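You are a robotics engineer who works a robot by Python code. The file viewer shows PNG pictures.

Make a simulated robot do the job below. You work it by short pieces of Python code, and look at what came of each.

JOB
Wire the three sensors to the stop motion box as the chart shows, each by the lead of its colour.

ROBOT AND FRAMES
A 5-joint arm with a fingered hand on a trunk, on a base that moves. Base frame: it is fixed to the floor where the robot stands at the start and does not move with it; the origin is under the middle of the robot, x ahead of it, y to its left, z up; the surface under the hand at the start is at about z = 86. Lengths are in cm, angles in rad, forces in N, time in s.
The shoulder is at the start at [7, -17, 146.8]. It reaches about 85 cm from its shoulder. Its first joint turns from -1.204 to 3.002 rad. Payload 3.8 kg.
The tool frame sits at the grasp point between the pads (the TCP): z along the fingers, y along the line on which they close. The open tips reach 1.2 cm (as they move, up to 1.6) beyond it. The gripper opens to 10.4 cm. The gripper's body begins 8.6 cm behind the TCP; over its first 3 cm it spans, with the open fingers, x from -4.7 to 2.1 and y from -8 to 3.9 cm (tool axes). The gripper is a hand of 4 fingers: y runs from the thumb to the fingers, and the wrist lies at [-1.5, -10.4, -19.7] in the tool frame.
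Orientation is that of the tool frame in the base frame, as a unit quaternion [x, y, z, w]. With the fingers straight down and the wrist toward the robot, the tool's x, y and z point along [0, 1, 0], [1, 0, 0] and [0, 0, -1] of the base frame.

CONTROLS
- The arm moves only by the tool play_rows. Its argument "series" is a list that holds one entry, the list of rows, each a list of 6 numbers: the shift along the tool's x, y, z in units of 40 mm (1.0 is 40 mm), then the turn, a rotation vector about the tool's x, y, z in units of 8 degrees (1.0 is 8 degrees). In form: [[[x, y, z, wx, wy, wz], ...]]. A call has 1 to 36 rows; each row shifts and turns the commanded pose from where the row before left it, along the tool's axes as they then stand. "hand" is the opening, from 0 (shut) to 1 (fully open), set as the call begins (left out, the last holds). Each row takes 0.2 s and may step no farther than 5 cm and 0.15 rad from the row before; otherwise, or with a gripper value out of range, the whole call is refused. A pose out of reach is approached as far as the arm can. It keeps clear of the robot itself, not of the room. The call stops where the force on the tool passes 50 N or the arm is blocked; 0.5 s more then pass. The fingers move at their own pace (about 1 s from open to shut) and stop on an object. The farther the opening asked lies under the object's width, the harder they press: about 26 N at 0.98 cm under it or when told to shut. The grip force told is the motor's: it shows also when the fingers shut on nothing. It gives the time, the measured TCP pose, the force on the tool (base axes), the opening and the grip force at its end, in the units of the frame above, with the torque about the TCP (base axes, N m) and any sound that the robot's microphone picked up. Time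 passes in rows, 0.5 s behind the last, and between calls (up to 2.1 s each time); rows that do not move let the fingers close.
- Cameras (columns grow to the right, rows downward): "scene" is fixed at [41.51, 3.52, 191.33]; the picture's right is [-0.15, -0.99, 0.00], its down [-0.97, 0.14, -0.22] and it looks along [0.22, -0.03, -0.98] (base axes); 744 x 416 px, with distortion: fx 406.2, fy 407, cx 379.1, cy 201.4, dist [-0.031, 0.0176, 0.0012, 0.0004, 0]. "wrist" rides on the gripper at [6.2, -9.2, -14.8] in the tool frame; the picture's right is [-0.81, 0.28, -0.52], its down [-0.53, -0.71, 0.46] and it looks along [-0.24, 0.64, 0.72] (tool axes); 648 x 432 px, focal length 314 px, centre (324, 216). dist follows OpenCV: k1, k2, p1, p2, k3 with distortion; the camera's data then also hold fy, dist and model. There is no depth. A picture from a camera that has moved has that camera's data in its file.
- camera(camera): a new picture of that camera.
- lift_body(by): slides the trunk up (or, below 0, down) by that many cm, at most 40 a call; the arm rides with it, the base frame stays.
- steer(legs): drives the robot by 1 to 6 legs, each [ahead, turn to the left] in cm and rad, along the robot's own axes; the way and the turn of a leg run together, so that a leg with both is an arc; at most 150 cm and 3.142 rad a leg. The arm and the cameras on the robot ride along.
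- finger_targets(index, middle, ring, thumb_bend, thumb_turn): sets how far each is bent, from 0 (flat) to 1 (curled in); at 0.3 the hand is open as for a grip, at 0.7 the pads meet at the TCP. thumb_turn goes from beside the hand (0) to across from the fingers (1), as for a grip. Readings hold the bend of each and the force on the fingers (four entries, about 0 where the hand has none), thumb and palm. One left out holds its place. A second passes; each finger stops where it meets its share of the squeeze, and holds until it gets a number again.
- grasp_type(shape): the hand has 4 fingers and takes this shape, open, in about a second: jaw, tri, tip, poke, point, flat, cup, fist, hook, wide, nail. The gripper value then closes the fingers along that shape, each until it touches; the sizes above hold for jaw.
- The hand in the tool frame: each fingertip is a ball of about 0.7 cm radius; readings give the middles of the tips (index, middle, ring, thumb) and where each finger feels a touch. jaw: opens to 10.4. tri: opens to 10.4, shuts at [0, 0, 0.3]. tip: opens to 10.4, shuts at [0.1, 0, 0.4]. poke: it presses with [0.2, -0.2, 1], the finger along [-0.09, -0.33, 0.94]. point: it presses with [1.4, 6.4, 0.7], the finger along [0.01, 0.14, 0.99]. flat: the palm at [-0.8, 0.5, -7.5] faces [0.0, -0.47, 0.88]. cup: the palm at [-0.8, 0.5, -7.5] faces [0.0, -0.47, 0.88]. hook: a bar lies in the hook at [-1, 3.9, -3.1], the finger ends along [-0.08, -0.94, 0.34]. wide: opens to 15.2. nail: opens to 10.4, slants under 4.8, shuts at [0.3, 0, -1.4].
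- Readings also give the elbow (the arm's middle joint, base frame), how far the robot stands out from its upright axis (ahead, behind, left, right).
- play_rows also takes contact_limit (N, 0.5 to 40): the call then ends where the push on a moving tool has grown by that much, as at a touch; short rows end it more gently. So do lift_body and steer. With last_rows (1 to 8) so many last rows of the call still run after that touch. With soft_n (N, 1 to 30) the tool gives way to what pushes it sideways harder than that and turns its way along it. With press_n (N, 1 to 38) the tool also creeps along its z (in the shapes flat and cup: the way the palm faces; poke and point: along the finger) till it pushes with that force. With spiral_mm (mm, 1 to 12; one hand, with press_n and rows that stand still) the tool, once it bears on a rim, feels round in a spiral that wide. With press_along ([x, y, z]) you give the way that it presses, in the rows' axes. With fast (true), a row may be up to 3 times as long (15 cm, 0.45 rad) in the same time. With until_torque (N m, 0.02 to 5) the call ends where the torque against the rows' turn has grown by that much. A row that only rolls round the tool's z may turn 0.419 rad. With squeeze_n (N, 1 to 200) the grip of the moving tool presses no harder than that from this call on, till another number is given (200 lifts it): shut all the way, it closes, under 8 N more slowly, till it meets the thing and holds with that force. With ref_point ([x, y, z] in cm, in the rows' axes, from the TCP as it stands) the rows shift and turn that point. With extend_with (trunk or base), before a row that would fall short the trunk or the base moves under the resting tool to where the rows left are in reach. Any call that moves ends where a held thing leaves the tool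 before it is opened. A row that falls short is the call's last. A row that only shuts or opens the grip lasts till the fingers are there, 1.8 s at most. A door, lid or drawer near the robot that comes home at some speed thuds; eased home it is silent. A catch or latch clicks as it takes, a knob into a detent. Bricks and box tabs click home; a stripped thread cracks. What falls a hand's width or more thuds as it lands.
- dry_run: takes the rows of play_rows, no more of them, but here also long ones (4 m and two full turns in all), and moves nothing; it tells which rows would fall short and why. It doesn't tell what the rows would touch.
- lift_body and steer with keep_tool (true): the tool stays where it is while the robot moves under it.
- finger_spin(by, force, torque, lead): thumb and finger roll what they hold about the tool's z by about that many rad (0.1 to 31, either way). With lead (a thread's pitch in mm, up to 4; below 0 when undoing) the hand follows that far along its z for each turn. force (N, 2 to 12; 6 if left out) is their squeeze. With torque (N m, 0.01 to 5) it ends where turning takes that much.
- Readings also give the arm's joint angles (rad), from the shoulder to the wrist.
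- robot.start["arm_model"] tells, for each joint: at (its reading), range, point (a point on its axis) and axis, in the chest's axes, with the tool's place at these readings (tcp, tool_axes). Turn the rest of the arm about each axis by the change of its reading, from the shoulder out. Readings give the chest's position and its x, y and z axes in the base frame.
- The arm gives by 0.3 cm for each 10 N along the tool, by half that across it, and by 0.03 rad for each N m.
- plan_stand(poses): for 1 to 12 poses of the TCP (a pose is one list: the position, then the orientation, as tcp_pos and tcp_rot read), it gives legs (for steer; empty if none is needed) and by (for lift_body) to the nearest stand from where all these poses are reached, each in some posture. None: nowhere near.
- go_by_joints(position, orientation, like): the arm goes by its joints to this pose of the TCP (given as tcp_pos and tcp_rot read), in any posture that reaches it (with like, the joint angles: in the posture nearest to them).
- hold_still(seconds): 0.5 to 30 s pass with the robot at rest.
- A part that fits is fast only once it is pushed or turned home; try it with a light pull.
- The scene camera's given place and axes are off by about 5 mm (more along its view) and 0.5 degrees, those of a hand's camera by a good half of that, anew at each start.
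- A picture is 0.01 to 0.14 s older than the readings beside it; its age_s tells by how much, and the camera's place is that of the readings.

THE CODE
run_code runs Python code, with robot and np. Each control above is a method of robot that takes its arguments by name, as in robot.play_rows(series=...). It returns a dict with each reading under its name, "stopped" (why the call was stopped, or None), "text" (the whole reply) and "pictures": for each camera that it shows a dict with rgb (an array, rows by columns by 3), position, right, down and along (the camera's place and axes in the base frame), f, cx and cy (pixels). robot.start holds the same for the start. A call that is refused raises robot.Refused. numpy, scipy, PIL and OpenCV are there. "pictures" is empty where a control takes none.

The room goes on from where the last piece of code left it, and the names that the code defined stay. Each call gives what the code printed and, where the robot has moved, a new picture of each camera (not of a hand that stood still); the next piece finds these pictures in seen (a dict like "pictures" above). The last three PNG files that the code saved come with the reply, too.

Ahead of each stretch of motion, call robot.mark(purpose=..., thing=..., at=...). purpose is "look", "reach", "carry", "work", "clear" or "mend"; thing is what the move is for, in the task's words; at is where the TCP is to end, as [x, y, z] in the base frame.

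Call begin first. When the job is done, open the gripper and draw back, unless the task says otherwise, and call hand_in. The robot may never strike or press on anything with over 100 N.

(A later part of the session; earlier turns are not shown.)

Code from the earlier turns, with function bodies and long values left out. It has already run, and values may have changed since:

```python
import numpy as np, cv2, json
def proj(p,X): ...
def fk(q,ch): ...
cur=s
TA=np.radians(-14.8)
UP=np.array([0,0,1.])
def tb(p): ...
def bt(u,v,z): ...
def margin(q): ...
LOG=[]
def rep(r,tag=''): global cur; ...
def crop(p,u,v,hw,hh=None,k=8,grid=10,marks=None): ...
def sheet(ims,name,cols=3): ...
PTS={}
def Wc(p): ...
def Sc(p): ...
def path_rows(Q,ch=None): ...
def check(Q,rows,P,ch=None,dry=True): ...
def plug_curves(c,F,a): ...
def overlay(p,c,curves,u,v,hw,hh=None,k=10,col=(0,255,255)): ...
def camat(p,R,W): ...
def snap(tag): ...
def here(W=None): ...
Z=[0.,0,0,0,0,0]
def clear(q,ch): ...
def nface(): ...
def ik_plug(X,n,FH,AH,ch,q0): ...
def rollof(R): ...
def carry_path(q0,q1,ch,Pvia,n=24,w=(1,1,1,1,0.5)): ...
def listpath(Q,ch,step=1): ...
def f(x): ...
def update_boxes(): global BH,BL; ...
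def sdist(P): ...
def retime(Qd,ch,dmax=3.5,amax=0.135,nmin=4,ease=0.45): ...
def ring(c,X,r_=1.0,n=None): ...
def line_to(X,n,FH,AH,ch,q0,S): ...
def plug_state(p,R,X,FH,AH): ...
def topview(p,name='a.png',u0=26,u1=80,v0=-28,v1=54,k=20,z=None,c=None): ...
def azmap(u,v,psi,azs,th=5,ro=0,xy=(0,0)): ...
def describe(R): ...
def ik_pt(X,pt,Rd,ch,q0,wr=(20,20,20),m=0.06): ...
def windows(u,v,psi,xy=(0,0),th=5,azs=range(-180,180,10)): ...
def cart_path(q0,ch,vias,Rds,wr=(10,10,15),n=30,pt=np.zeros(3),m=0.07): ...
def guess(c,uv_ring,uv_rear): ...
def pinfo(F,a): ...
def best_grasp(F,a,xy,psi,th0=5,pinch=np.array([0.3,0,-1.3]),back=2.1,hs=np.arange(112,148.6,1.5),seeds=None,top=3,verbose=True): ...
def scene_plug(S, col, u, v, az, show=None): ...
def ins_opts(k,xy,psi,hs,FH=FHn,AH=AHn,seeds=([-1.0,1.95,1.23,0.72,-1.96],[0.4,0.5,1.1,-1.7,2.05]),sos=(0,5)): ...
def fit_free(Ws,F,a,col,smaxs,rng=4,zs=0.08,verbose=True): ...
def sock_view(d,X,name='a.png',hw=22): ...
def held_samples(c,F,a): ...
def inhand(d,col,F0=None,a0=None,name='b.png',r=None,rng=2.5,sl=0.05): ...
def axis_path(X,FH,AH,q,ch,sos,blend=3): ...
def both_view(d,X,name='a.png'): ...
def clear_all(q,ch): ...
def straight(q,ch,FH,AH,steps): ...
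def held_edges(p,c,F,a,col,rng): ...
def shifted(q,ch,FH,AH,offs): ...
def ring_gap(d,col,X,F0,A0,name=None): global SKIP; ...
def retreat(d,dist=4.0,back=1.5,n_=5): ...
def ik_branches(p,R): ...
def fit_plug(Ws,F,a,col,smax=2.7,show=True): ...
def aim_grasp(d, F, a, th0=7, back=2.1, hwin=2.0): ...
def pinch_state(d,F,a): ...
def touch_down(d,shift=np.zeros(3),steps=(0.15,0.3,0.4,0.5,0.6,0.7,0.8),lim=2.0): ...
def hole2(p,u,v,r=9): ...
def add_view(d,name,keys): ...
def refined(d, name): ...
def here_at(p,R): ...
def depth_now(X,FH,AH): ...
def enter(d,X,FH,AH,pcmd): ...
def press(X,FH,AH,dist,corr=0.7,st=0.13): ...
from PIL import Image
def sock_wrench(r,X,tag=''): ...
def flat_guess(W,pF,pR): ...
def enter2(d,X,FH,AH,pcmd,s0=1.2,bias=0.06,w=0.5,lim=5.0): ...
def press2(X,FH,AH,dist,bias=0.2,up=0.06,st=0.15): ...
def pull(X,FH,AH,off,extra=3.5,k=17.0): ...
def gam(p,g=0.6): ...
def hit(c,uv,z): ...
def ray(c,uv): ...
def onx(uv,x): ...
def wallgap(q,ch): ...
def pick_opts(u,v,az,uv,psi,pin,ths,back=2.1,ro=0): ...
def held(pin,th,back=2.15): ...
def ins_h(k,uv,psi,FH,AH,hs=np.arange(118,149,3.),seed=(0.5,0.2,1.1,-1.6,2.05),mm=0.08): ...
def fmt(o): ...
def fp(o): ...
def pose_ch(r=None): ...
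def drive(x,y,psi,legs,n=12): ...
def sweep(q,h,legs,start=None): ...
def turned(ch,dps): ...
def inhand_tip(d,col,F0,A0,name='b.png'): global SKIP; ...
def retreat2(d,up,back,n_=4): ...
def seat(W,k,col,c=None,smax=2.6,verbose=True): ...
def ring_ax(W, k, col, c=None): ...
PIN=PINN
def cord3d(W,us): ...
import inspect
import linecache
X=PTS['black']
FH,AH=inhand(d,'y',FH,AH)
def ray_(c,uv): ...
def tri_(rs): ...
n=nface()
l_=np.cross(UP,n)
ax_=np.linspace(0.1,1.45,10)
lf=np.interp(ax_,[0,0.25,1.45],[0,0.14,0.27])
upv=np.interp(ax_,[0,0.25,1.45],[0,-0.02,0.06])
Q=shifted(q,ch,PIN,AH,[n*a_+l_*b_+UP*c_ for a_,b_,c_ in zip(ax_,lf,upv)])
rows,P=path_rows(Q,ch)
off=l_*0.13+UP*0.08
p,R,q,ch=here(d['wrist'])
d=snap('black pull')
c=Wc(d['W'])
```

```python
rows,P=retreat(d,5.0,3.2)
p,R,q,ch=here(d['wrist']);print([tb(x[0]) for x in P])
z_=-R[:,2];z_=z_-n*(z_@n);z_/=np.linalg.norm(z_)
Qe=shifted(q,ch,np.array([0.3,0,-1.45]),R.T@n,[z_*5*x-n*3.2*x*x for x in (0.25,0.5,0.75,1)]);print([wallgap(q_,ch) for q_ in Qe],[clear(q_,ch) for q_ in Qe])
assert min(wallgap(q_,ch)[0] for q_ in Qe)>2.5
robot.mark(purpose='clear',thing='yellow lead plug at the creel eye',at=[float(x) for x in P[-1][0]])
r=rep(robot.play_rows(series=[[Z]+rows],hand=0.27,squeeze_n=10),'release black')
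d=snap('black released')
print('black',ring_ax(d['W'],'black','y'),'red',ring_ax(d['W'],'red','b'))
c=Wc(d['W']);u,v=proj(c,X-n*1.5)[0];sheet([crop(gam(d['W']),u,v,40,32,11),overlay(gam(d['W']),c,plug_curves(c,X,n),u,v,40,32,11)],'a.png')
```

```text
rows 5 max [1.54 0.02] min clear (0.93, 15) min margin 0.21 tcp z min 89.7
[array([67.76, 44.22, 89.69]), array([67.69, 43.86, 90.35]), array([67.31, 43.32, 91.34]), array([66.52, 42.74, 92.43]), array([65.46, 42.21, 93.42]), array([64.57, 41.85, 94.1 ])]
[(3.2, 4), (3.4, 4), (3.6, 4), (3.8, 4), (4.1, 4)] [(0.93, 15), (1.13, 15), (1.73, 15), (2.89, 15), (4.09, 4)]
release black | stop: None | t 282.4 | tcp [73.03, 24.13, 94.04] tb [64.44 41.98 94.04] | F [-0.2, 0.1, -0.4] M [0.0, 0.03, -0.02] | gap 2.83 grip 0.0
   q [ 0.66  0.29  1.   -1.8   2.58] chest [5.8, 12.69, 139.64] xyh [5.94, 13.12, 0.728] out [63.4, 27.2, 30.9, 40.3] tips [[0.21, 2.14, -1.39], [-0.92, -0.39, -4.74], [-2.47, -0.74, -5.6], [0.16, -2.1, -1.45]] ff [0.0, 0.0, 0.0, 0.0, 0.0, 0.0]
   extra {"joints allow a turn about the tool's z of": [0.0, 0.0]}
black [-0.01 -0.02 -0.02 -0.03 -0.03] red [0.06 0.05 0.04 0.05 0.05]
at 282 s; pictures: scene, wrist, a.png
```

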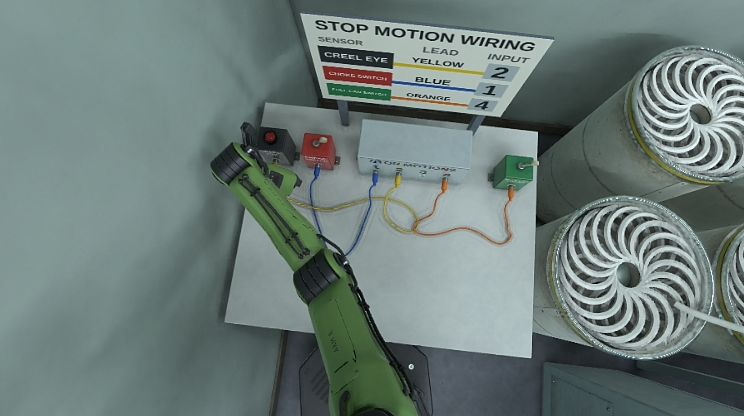

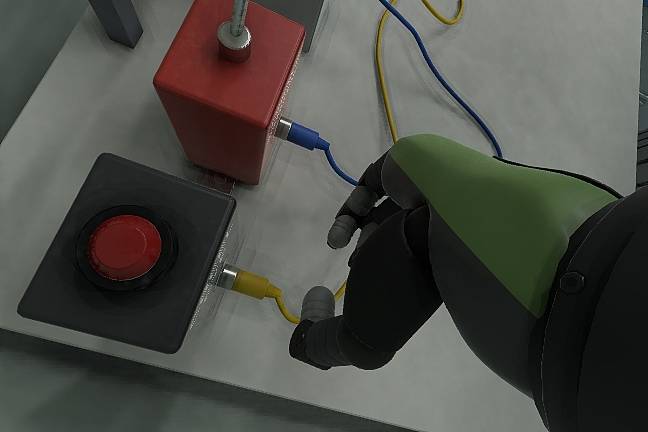

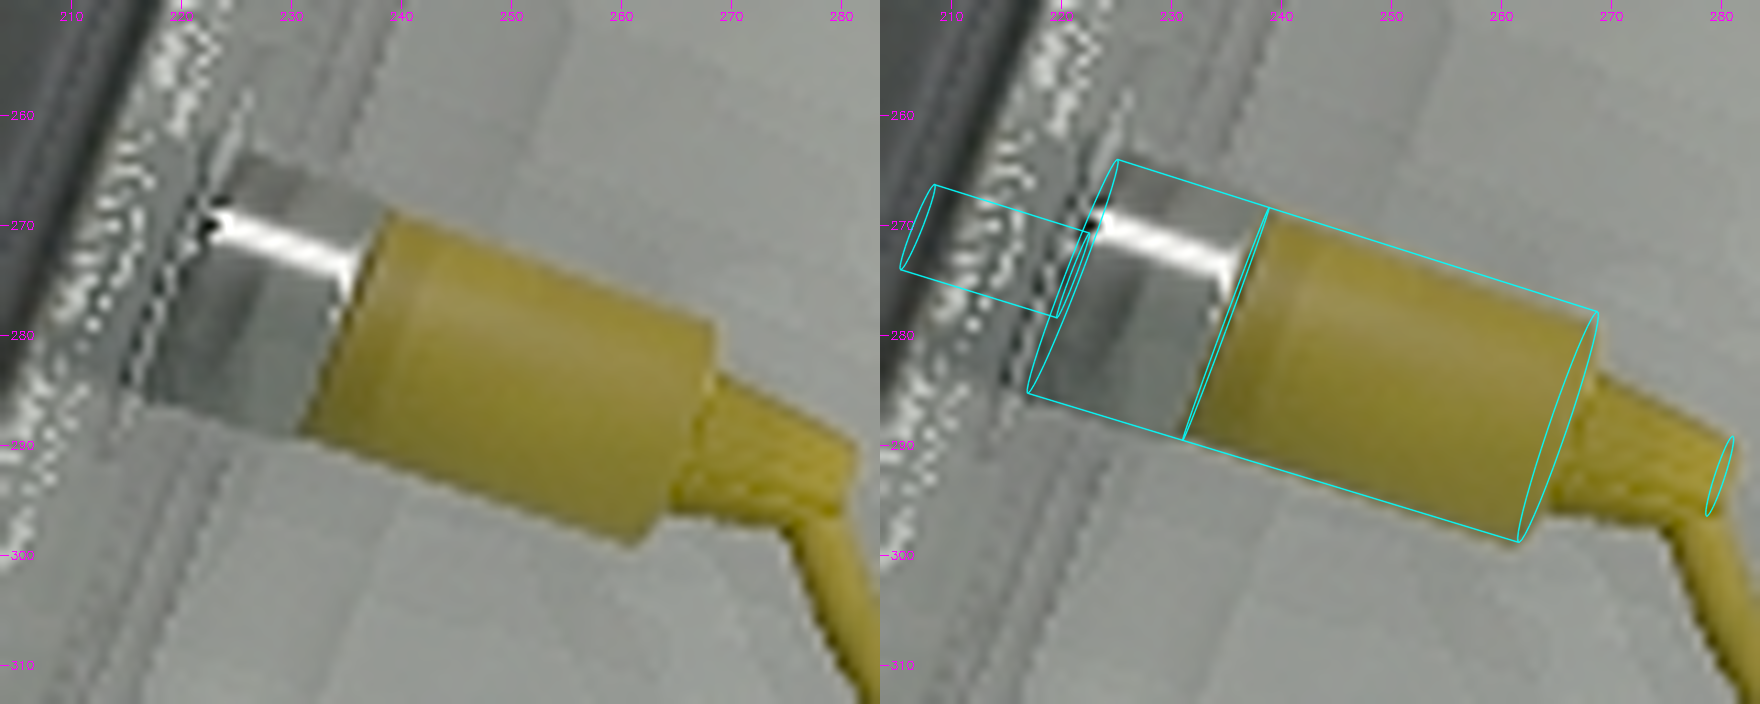

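```python
p,R,q,ch=here(d['wrist']);res=[]
for tu,tv,tz in [(56,18,100),(55,16,100),(54,20,101),(56,22,101),(53,14,100),(56,14,99)]:
  for az_ in (10,25,40,55):
    for th_ in (12,25):
      A_=np.array([np.cos(np.radians(th_)),0,np.sin(np.radians(th_))]);dv=np.array([np.cos(np.radians(az_)+TA),np.sin(np.radians(az_)+TA),0])
      q1,e=ik_plug(bt(tu,tv,tz),dv,np.zeros(3),A_,ch,q)
      if e>0.02 or margin(q1)<0.1: continue
      p1,R1=fk(q1,ch);c1=Wc(camat(p1,R1,d['wrist']))
      uv=proj(c1,[PTS[k_]-n*1.5 for k_ in ('in1','in2','in4')])
      print((tu,tv,tz,az_,th_),q1,'roll %.0f'%rollof(R1),clear(q1,ch),np.round(uv).astype(int).tolist())
```

```text
(56, 18, 100, 40, 25) [-0.41  0.81  2.26 -1.81  2.37] roll 2 (11.55, 9) [[245, 218], [297, 197], [381, 164]]
(56, 18, 100, 55, 12) [-0.36  0.81  2.24 -1.84  1.98] roll -8 (10.73, 9) [[254, 207], [308, 206], [394, 204]]
(56, 18, 100, 55, 25) [-0.57  0.97  2.29 -1.57  2.36] roll -2 (10.91, 9) [[275, 216], [329, 207], [422, 192]]
(55, 16, 100, 40, 25) [-0.5   0.87  2.3  -1.79  2.45] roll 1 (12.58, 9) [[221, 221], [276, 200], [363, 167]]
(55, 16, 100, 55, 12) [-0.45  0.86  2.29 -1.82  2.06] roll -10 (11.77, 9) [[231, 202], [287, 202], [376, 202]]
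(55, 16, 100, 55, 25) [-0.7   1.08  2.33 -1.54  2.51] roll -2 (11.87, 9) [[254, 213], [309, 204], [404, 189]]
(54, 20, 101, 40, 25) [-0.35  0.74  2.32 -1.88  2.32] roll 6 (13.57, 9) [[257, 197], [305, 177], [385, 145]]
(54, 20, 101, 55, 25) [-0.5   0.88  2.35 -1.66  2.26] roll 2 (12.96, 9) [[290, 200], [340, 192], [427, 177]]
(56, 22, 101, 40, 25) [-0.25  0.71  2.24 -1.87  2.25] roll 7 (11.65, 9) [[283, 202], [330, 181], [407, 148]]
(56, 22, 101, 55, 25) [-0.38  0.81  2.28 -1.67  2.16] roll 2 (11.11, 9) [[312, 211], [362, 202], [448, 187]]
(53, 14, 100, 40, 25) [-0.62  0.92  2.37 -1.78  2.56] roll 1 (14.5, 9) [[194, 214], [250, 194], [341, 162]]
(53, 14, 100, 55, 12) [-0.57  0.92  2.35 -1.82  2.17] roll -10 (13.68, 9) [[207, 187], [265, 188], [357, 190]]
(53, 14, 100, 55, 25) [-0.88  1.23  2.38 -1.51  2.75] roll 1 (13.68, 9) [[232, 198], [287, 190], [383, 175]]
(56, 14, 99, 40, 25) [-0.57  0.93  2.26 -1.73  2.52] roll -2 (11.46, 9) [[202, 233], [262, 211], [355, 176]]
(56, 14, 99, 55, 12) [-0.53  0.93  2.25 -1.75  2.14] roll -13 (10.64, 9) [[210, 206], [272, 207], [368, 207]]
(56, 14, 99, 55, 25) [-0.82  1.19  2.28 -1.46  2.66] roll -3 (10.67, 9) [[234, 218], [294, 208], [395, 193]]
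at 282 s; pictures: none, as the robot has not moved
```

```python
A_=np.array([np.cos(np.radians(25)),0,np.sin(np.radians(25))]);dv=np.array([np.cos(np.radians(40)+TA),np.sin(np.radians(40)+TA),0])
q1,e=ik_plug(bt(54,19,101),dv,np.zeros(3),A_,ch,q)
Qc=carry_path(q,q1,ch,[(0.25,bt(60.0,38.5,97.8)),(0.6,bt(55.8,30,100.6))])
Q,rows,P=retime(Qc,ch,dmax=3.0,amax=0.12);check(Q,rows,P,ch,dry=False)
print([(clear(q_,ch)[0],wallgap(q_,ch)[0]) for q_ in Q]);dr=robot.dry_run(series=[rows])['text'];print(dr[:100])
assert 'every row is in reach' in dr and min(clear(q_,ch)[0] for q_ in Q)>3
robot.mark(purpose='clear',thing='hand away from the wired box and sensors',at=[float(x) for x in P[-1][0]])
r=rep(robot.play_rows(series=[rows],hand=1.0),'draw back')
d=snap('final')
for k_,col in (('in1','b'),('in2','y'),('in4','o')): print(k_,ring_ax(d['W'],k_,col))
cs_=Sc(d['scene'])
for k_,col in (('black','y'),('red','b'),('in1','b'),('in2','y'),('in4','o'),('green','o')): print('scene',k_,ring_ax(d['scene'],k_,col,c=cs_))
c=Wc(d['W']);ims=[]
for k_ in ('in1','in2','in4'):
    u,v=proj(c,PTS[k_]-n*1.5)[0];ims.append(overlay(gam(d['W']),c,plug_curves(c,PTS[k_],n),u,v,28,28,11))
sheet(ims,'a.png')
Image.fromarray(d['scene']['rgb'][0:290,230:570]).resize((340*5,290*5),Image.BICUBIC).save('b.png')
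```

```text
rows 12 max [2.96 0.12] min clear (3.9, 4) min margin 0.05 tcp z min 94.0
[(3.9, 3.9), (3.98, 4.0), (4.73, 4.7), (6.58, 6.6), (8.55, 9.2), (10.07, 12.4), (11.36, 15.2), (12.35, 17.5), (12.46, 20.0), (12.91, 22.0), (13.33, 23.8), (13.54, 24.8), (13.63, 25.4)]
every row is in reach
fingertips at the last pose, as now bent (base frame): [[57.6, 2.3, 102.2], [5
draw back | stop: None | t 286.0 | tcp [57.05, 4.66, 100.74] tb [ 53.97  19.08 100.74] | F [0.7, -0.8, -0.1] M [0.0, 0.01, -0.01] | gap 10.18 grip 0.1
   q [-0.39  0.77  2.33 -1.86  2.36] chest [5.79, 12.69, 139.64] xyh [5.94, 13.12, 0.728] out [36.0, 27.2, 30.9, 48.5] tips [[0.04, 5.83, 0.22], [-0.92, -0.39, -4.74], [-2.47, -0.74, -5.6], [0.01, -6.05, 0.21]] ff [0.0, 0.0, 0.1, 0.0, 0.1, 0.0]
   extra {"joints allow a turn about the tool's z of": [0.0, 0.0]}
in1 [0.03 0.04 0.04 0.05 0.06]
in2 [0.12 0.11 0.09 0.06 0.05]
in4 [0.14 0.13 0.1  0.08 0.07]
scene black [-0.05 -0.06 -0.06 -0.06 -0.06]
scene red [-0.05 -0.05 -0.05 -0.04 -0.05]
scene in1 [-0.09 -0.09 -0.08 -0.08 -0.09]
scene in2 [-0.05 -0.07 -0.08 -0.08 -0.07]
scene in4 [-0.07 -0.08 -0.09 -0.09 -0.09]
scene green [-0.08 -0.08 -0.08 -0.08 -0.08]
at 286 s; pictures: scene, wrist, a.png, b.png
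```

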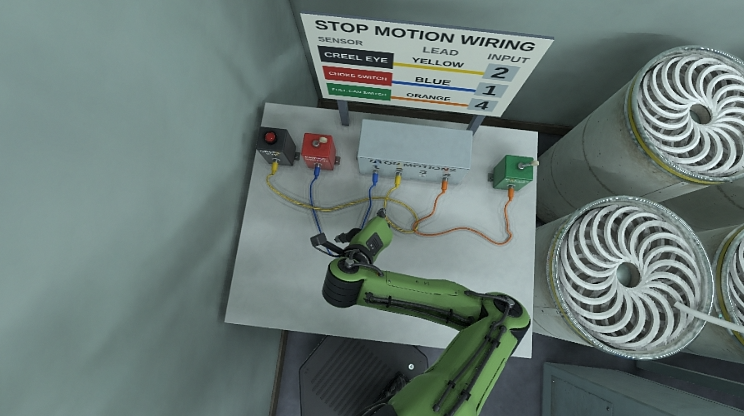

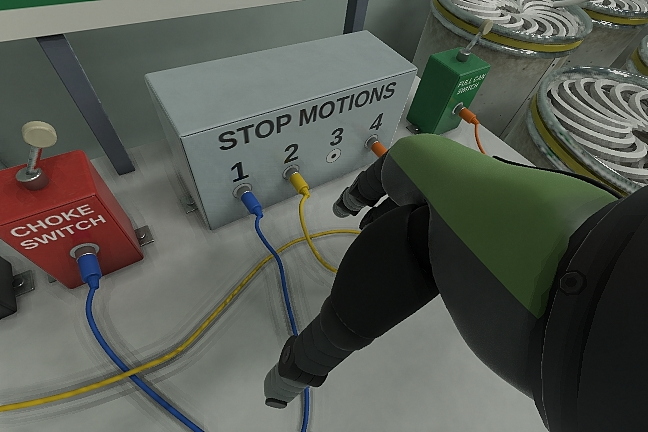

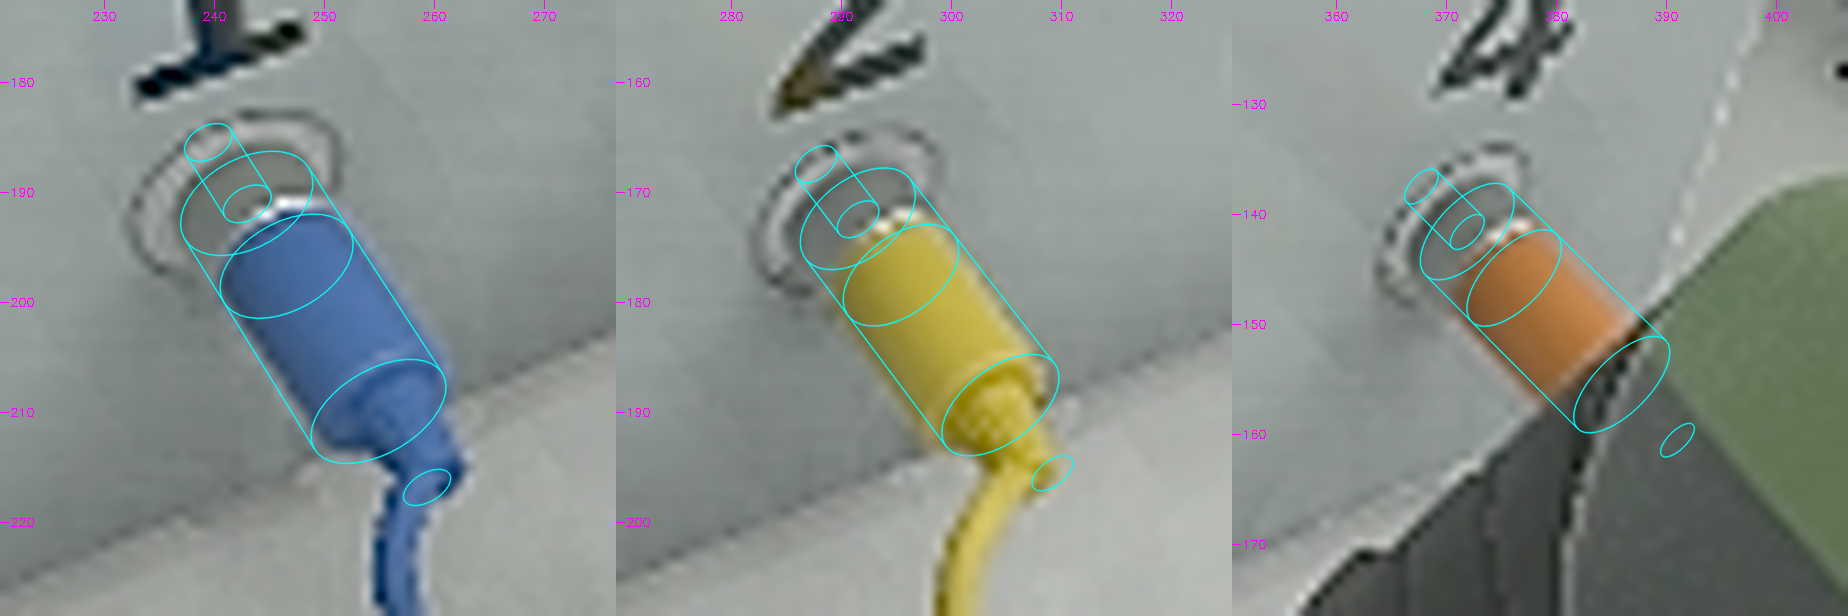

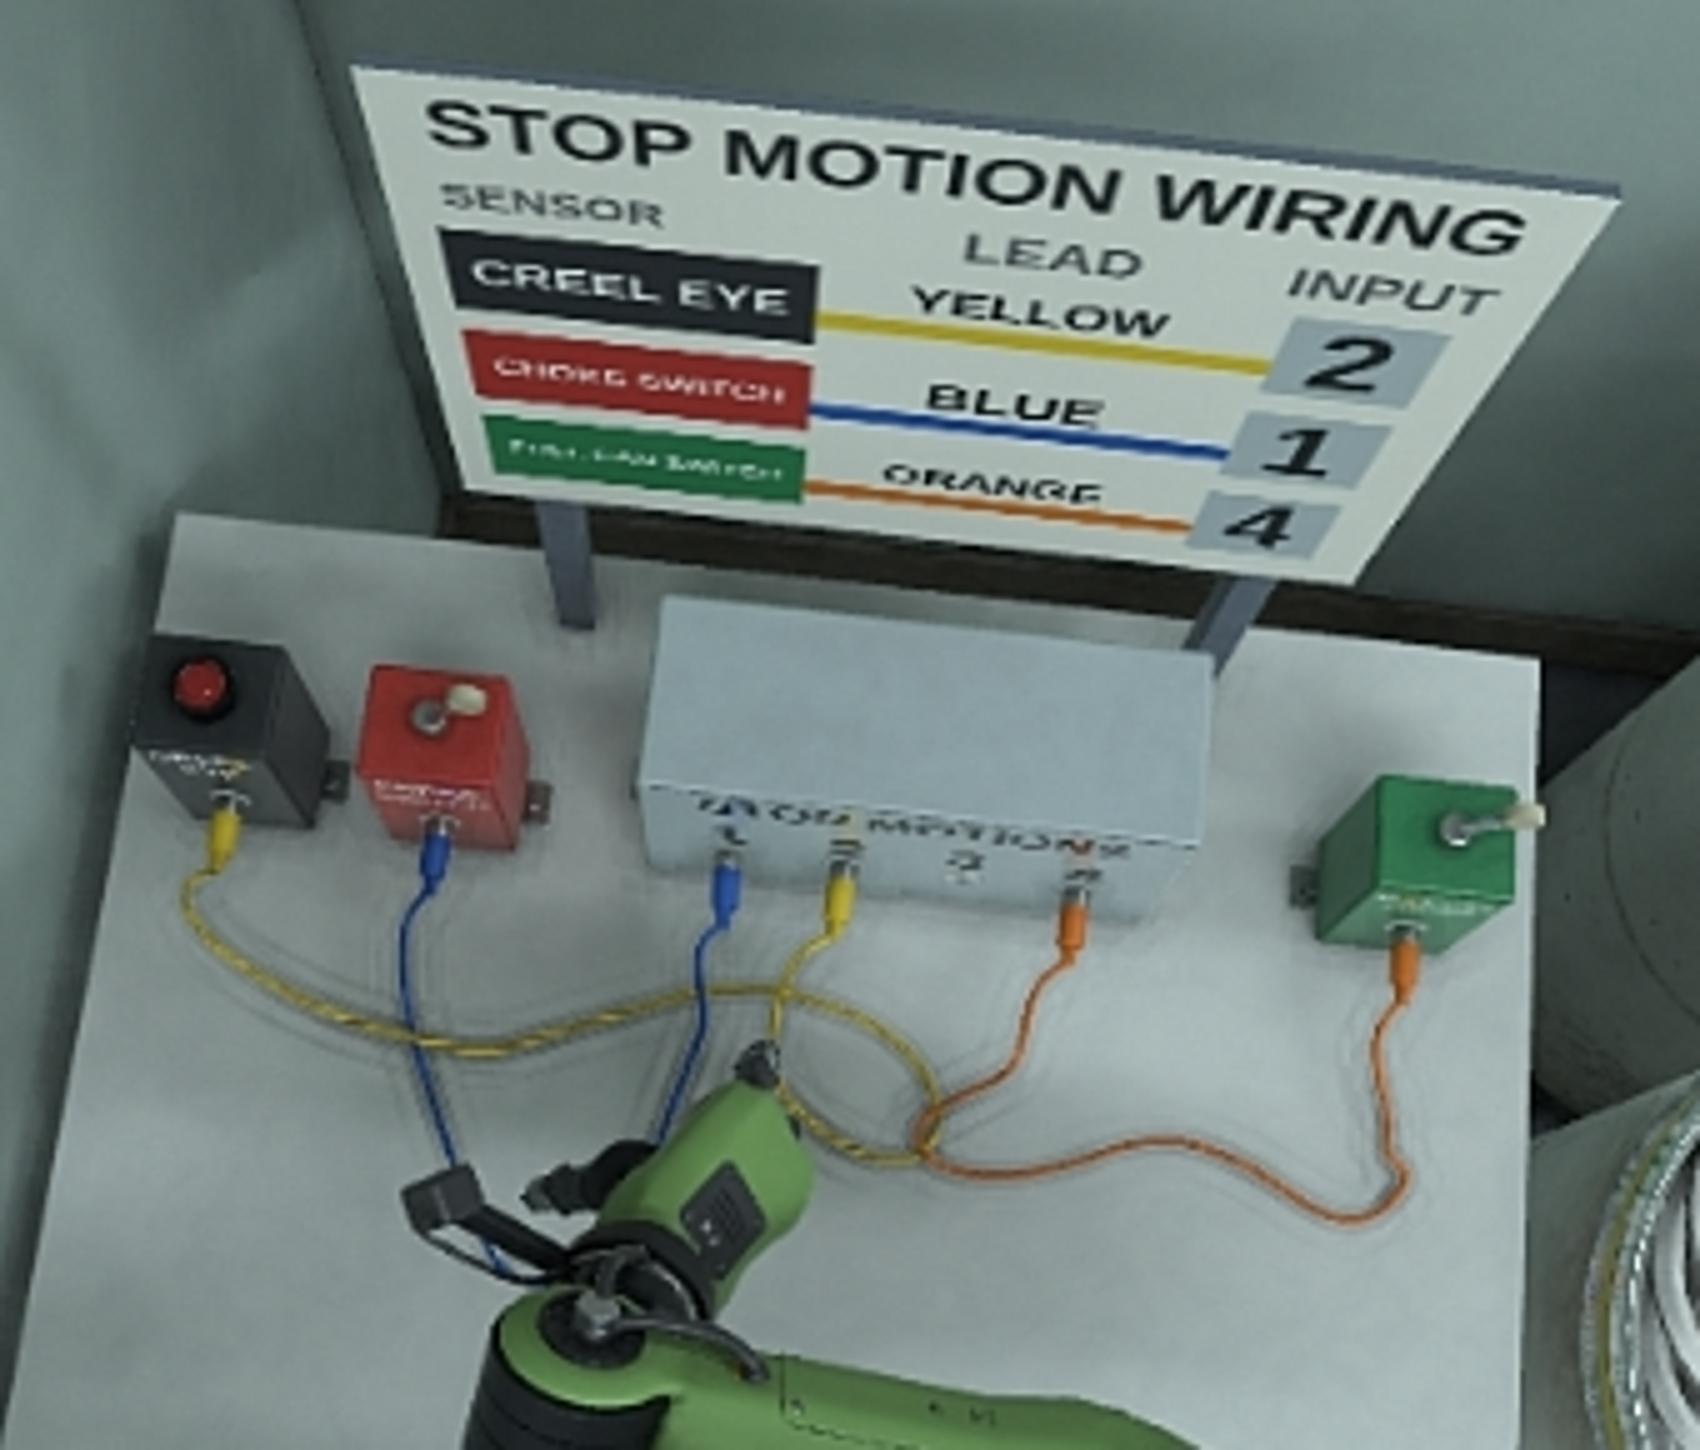

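```python
s0=robot.start['pictures']['scene']['rgb'];s1=d['scene']['rgb']
Image.fromarray(np.vstack([s0,s1])).resize((744*2,416*4),Image.LANCZOS).save('a.png')
print([(t_,l.get('heard')) for t_,l in LOG if l.get('heard')])
print('max force reading',max(np.linalg.norm(l['wrist_force']) for t_,l in LOG))
```

```text
[('press', 'snap'), ('square', 'snap'), ('press', 'snap'), ('press', 'snap'), ('press', 'snap'), ('press', 'snap')]
max force reading 19.112561314486346
at 286 s; pictures: a.png
```

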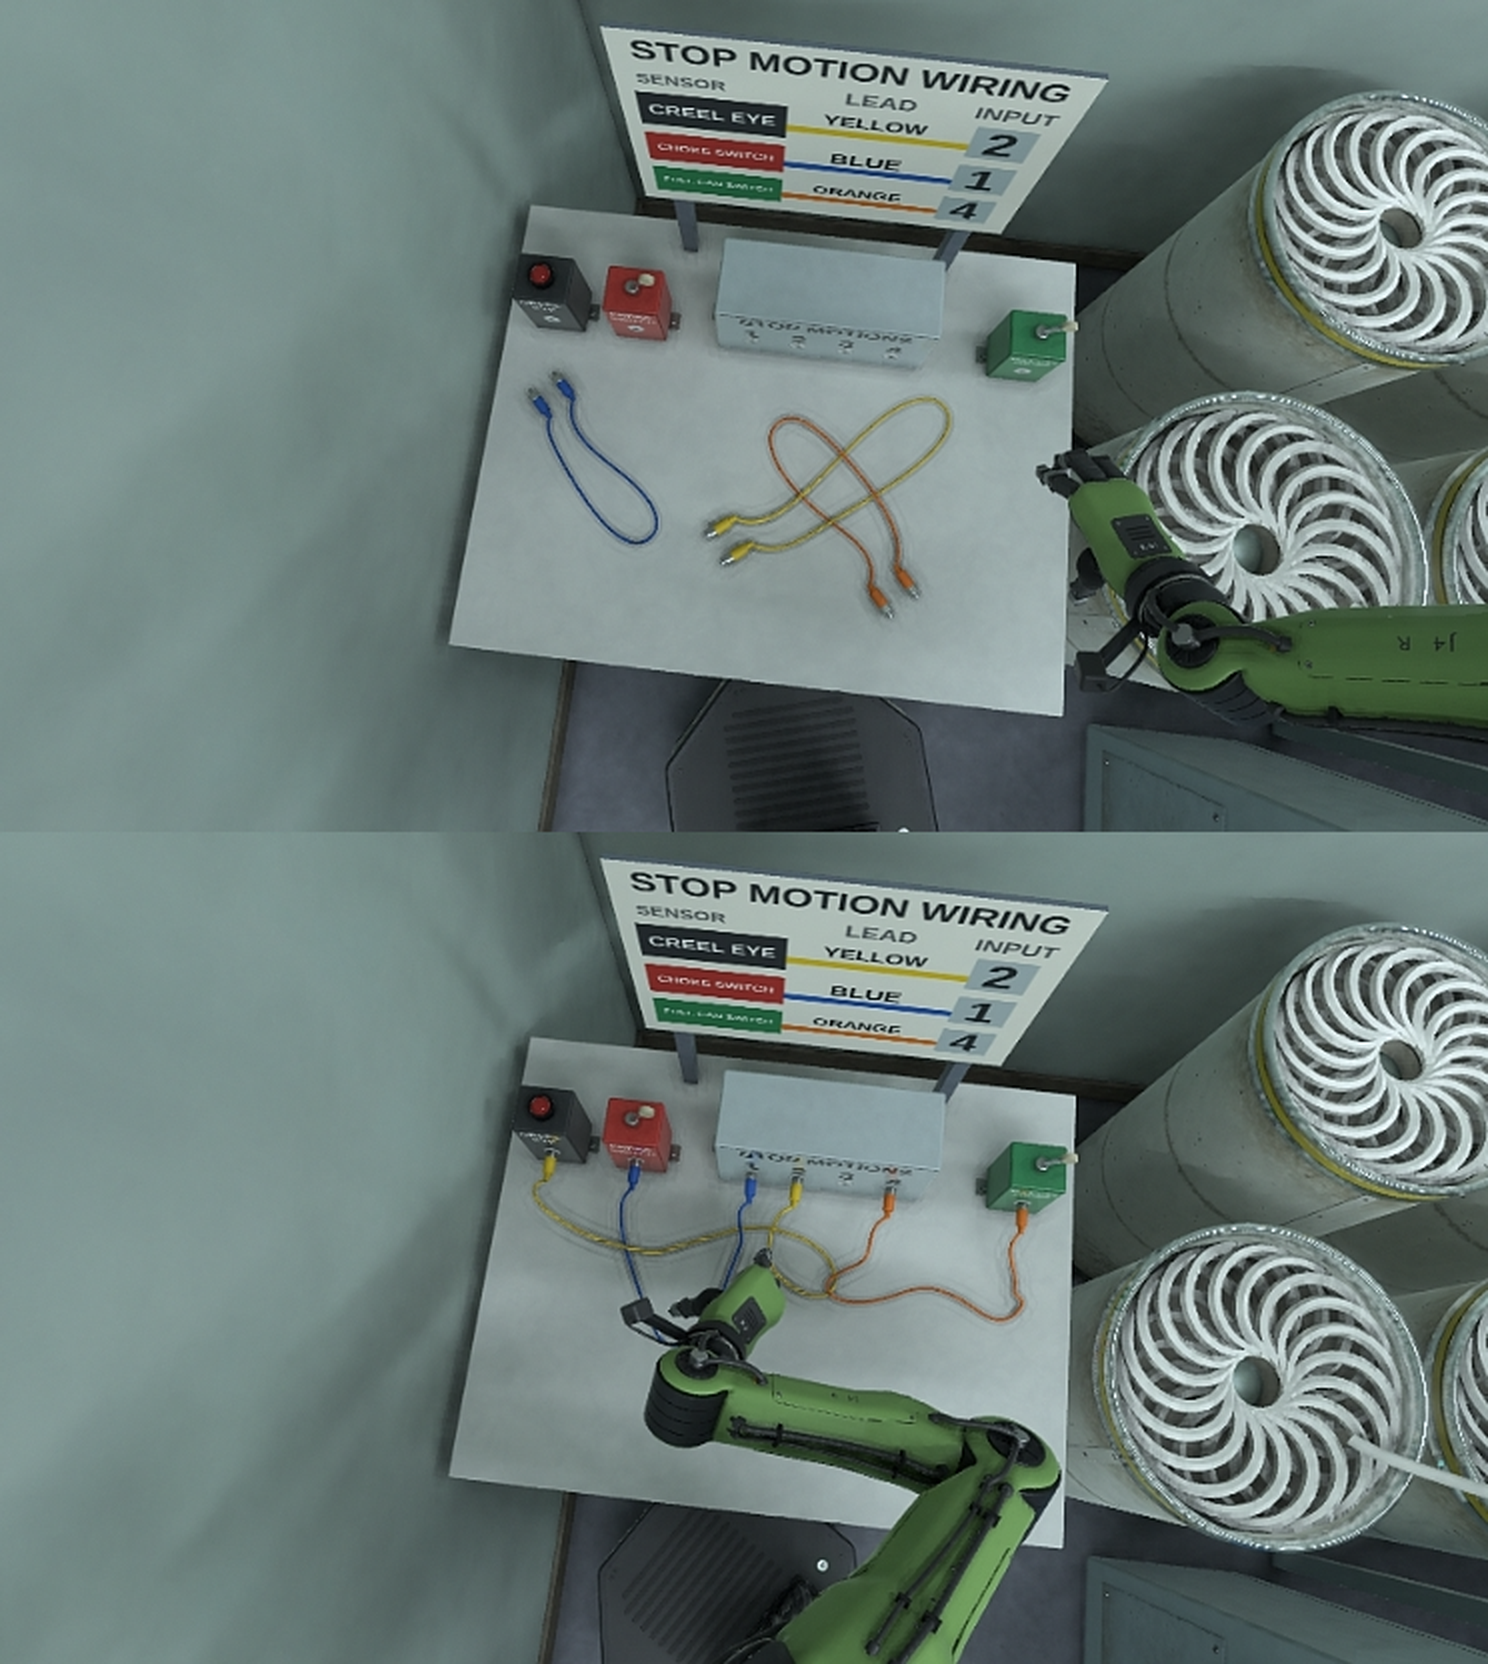

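Request:
hand_in()

```text
Handed in.
```

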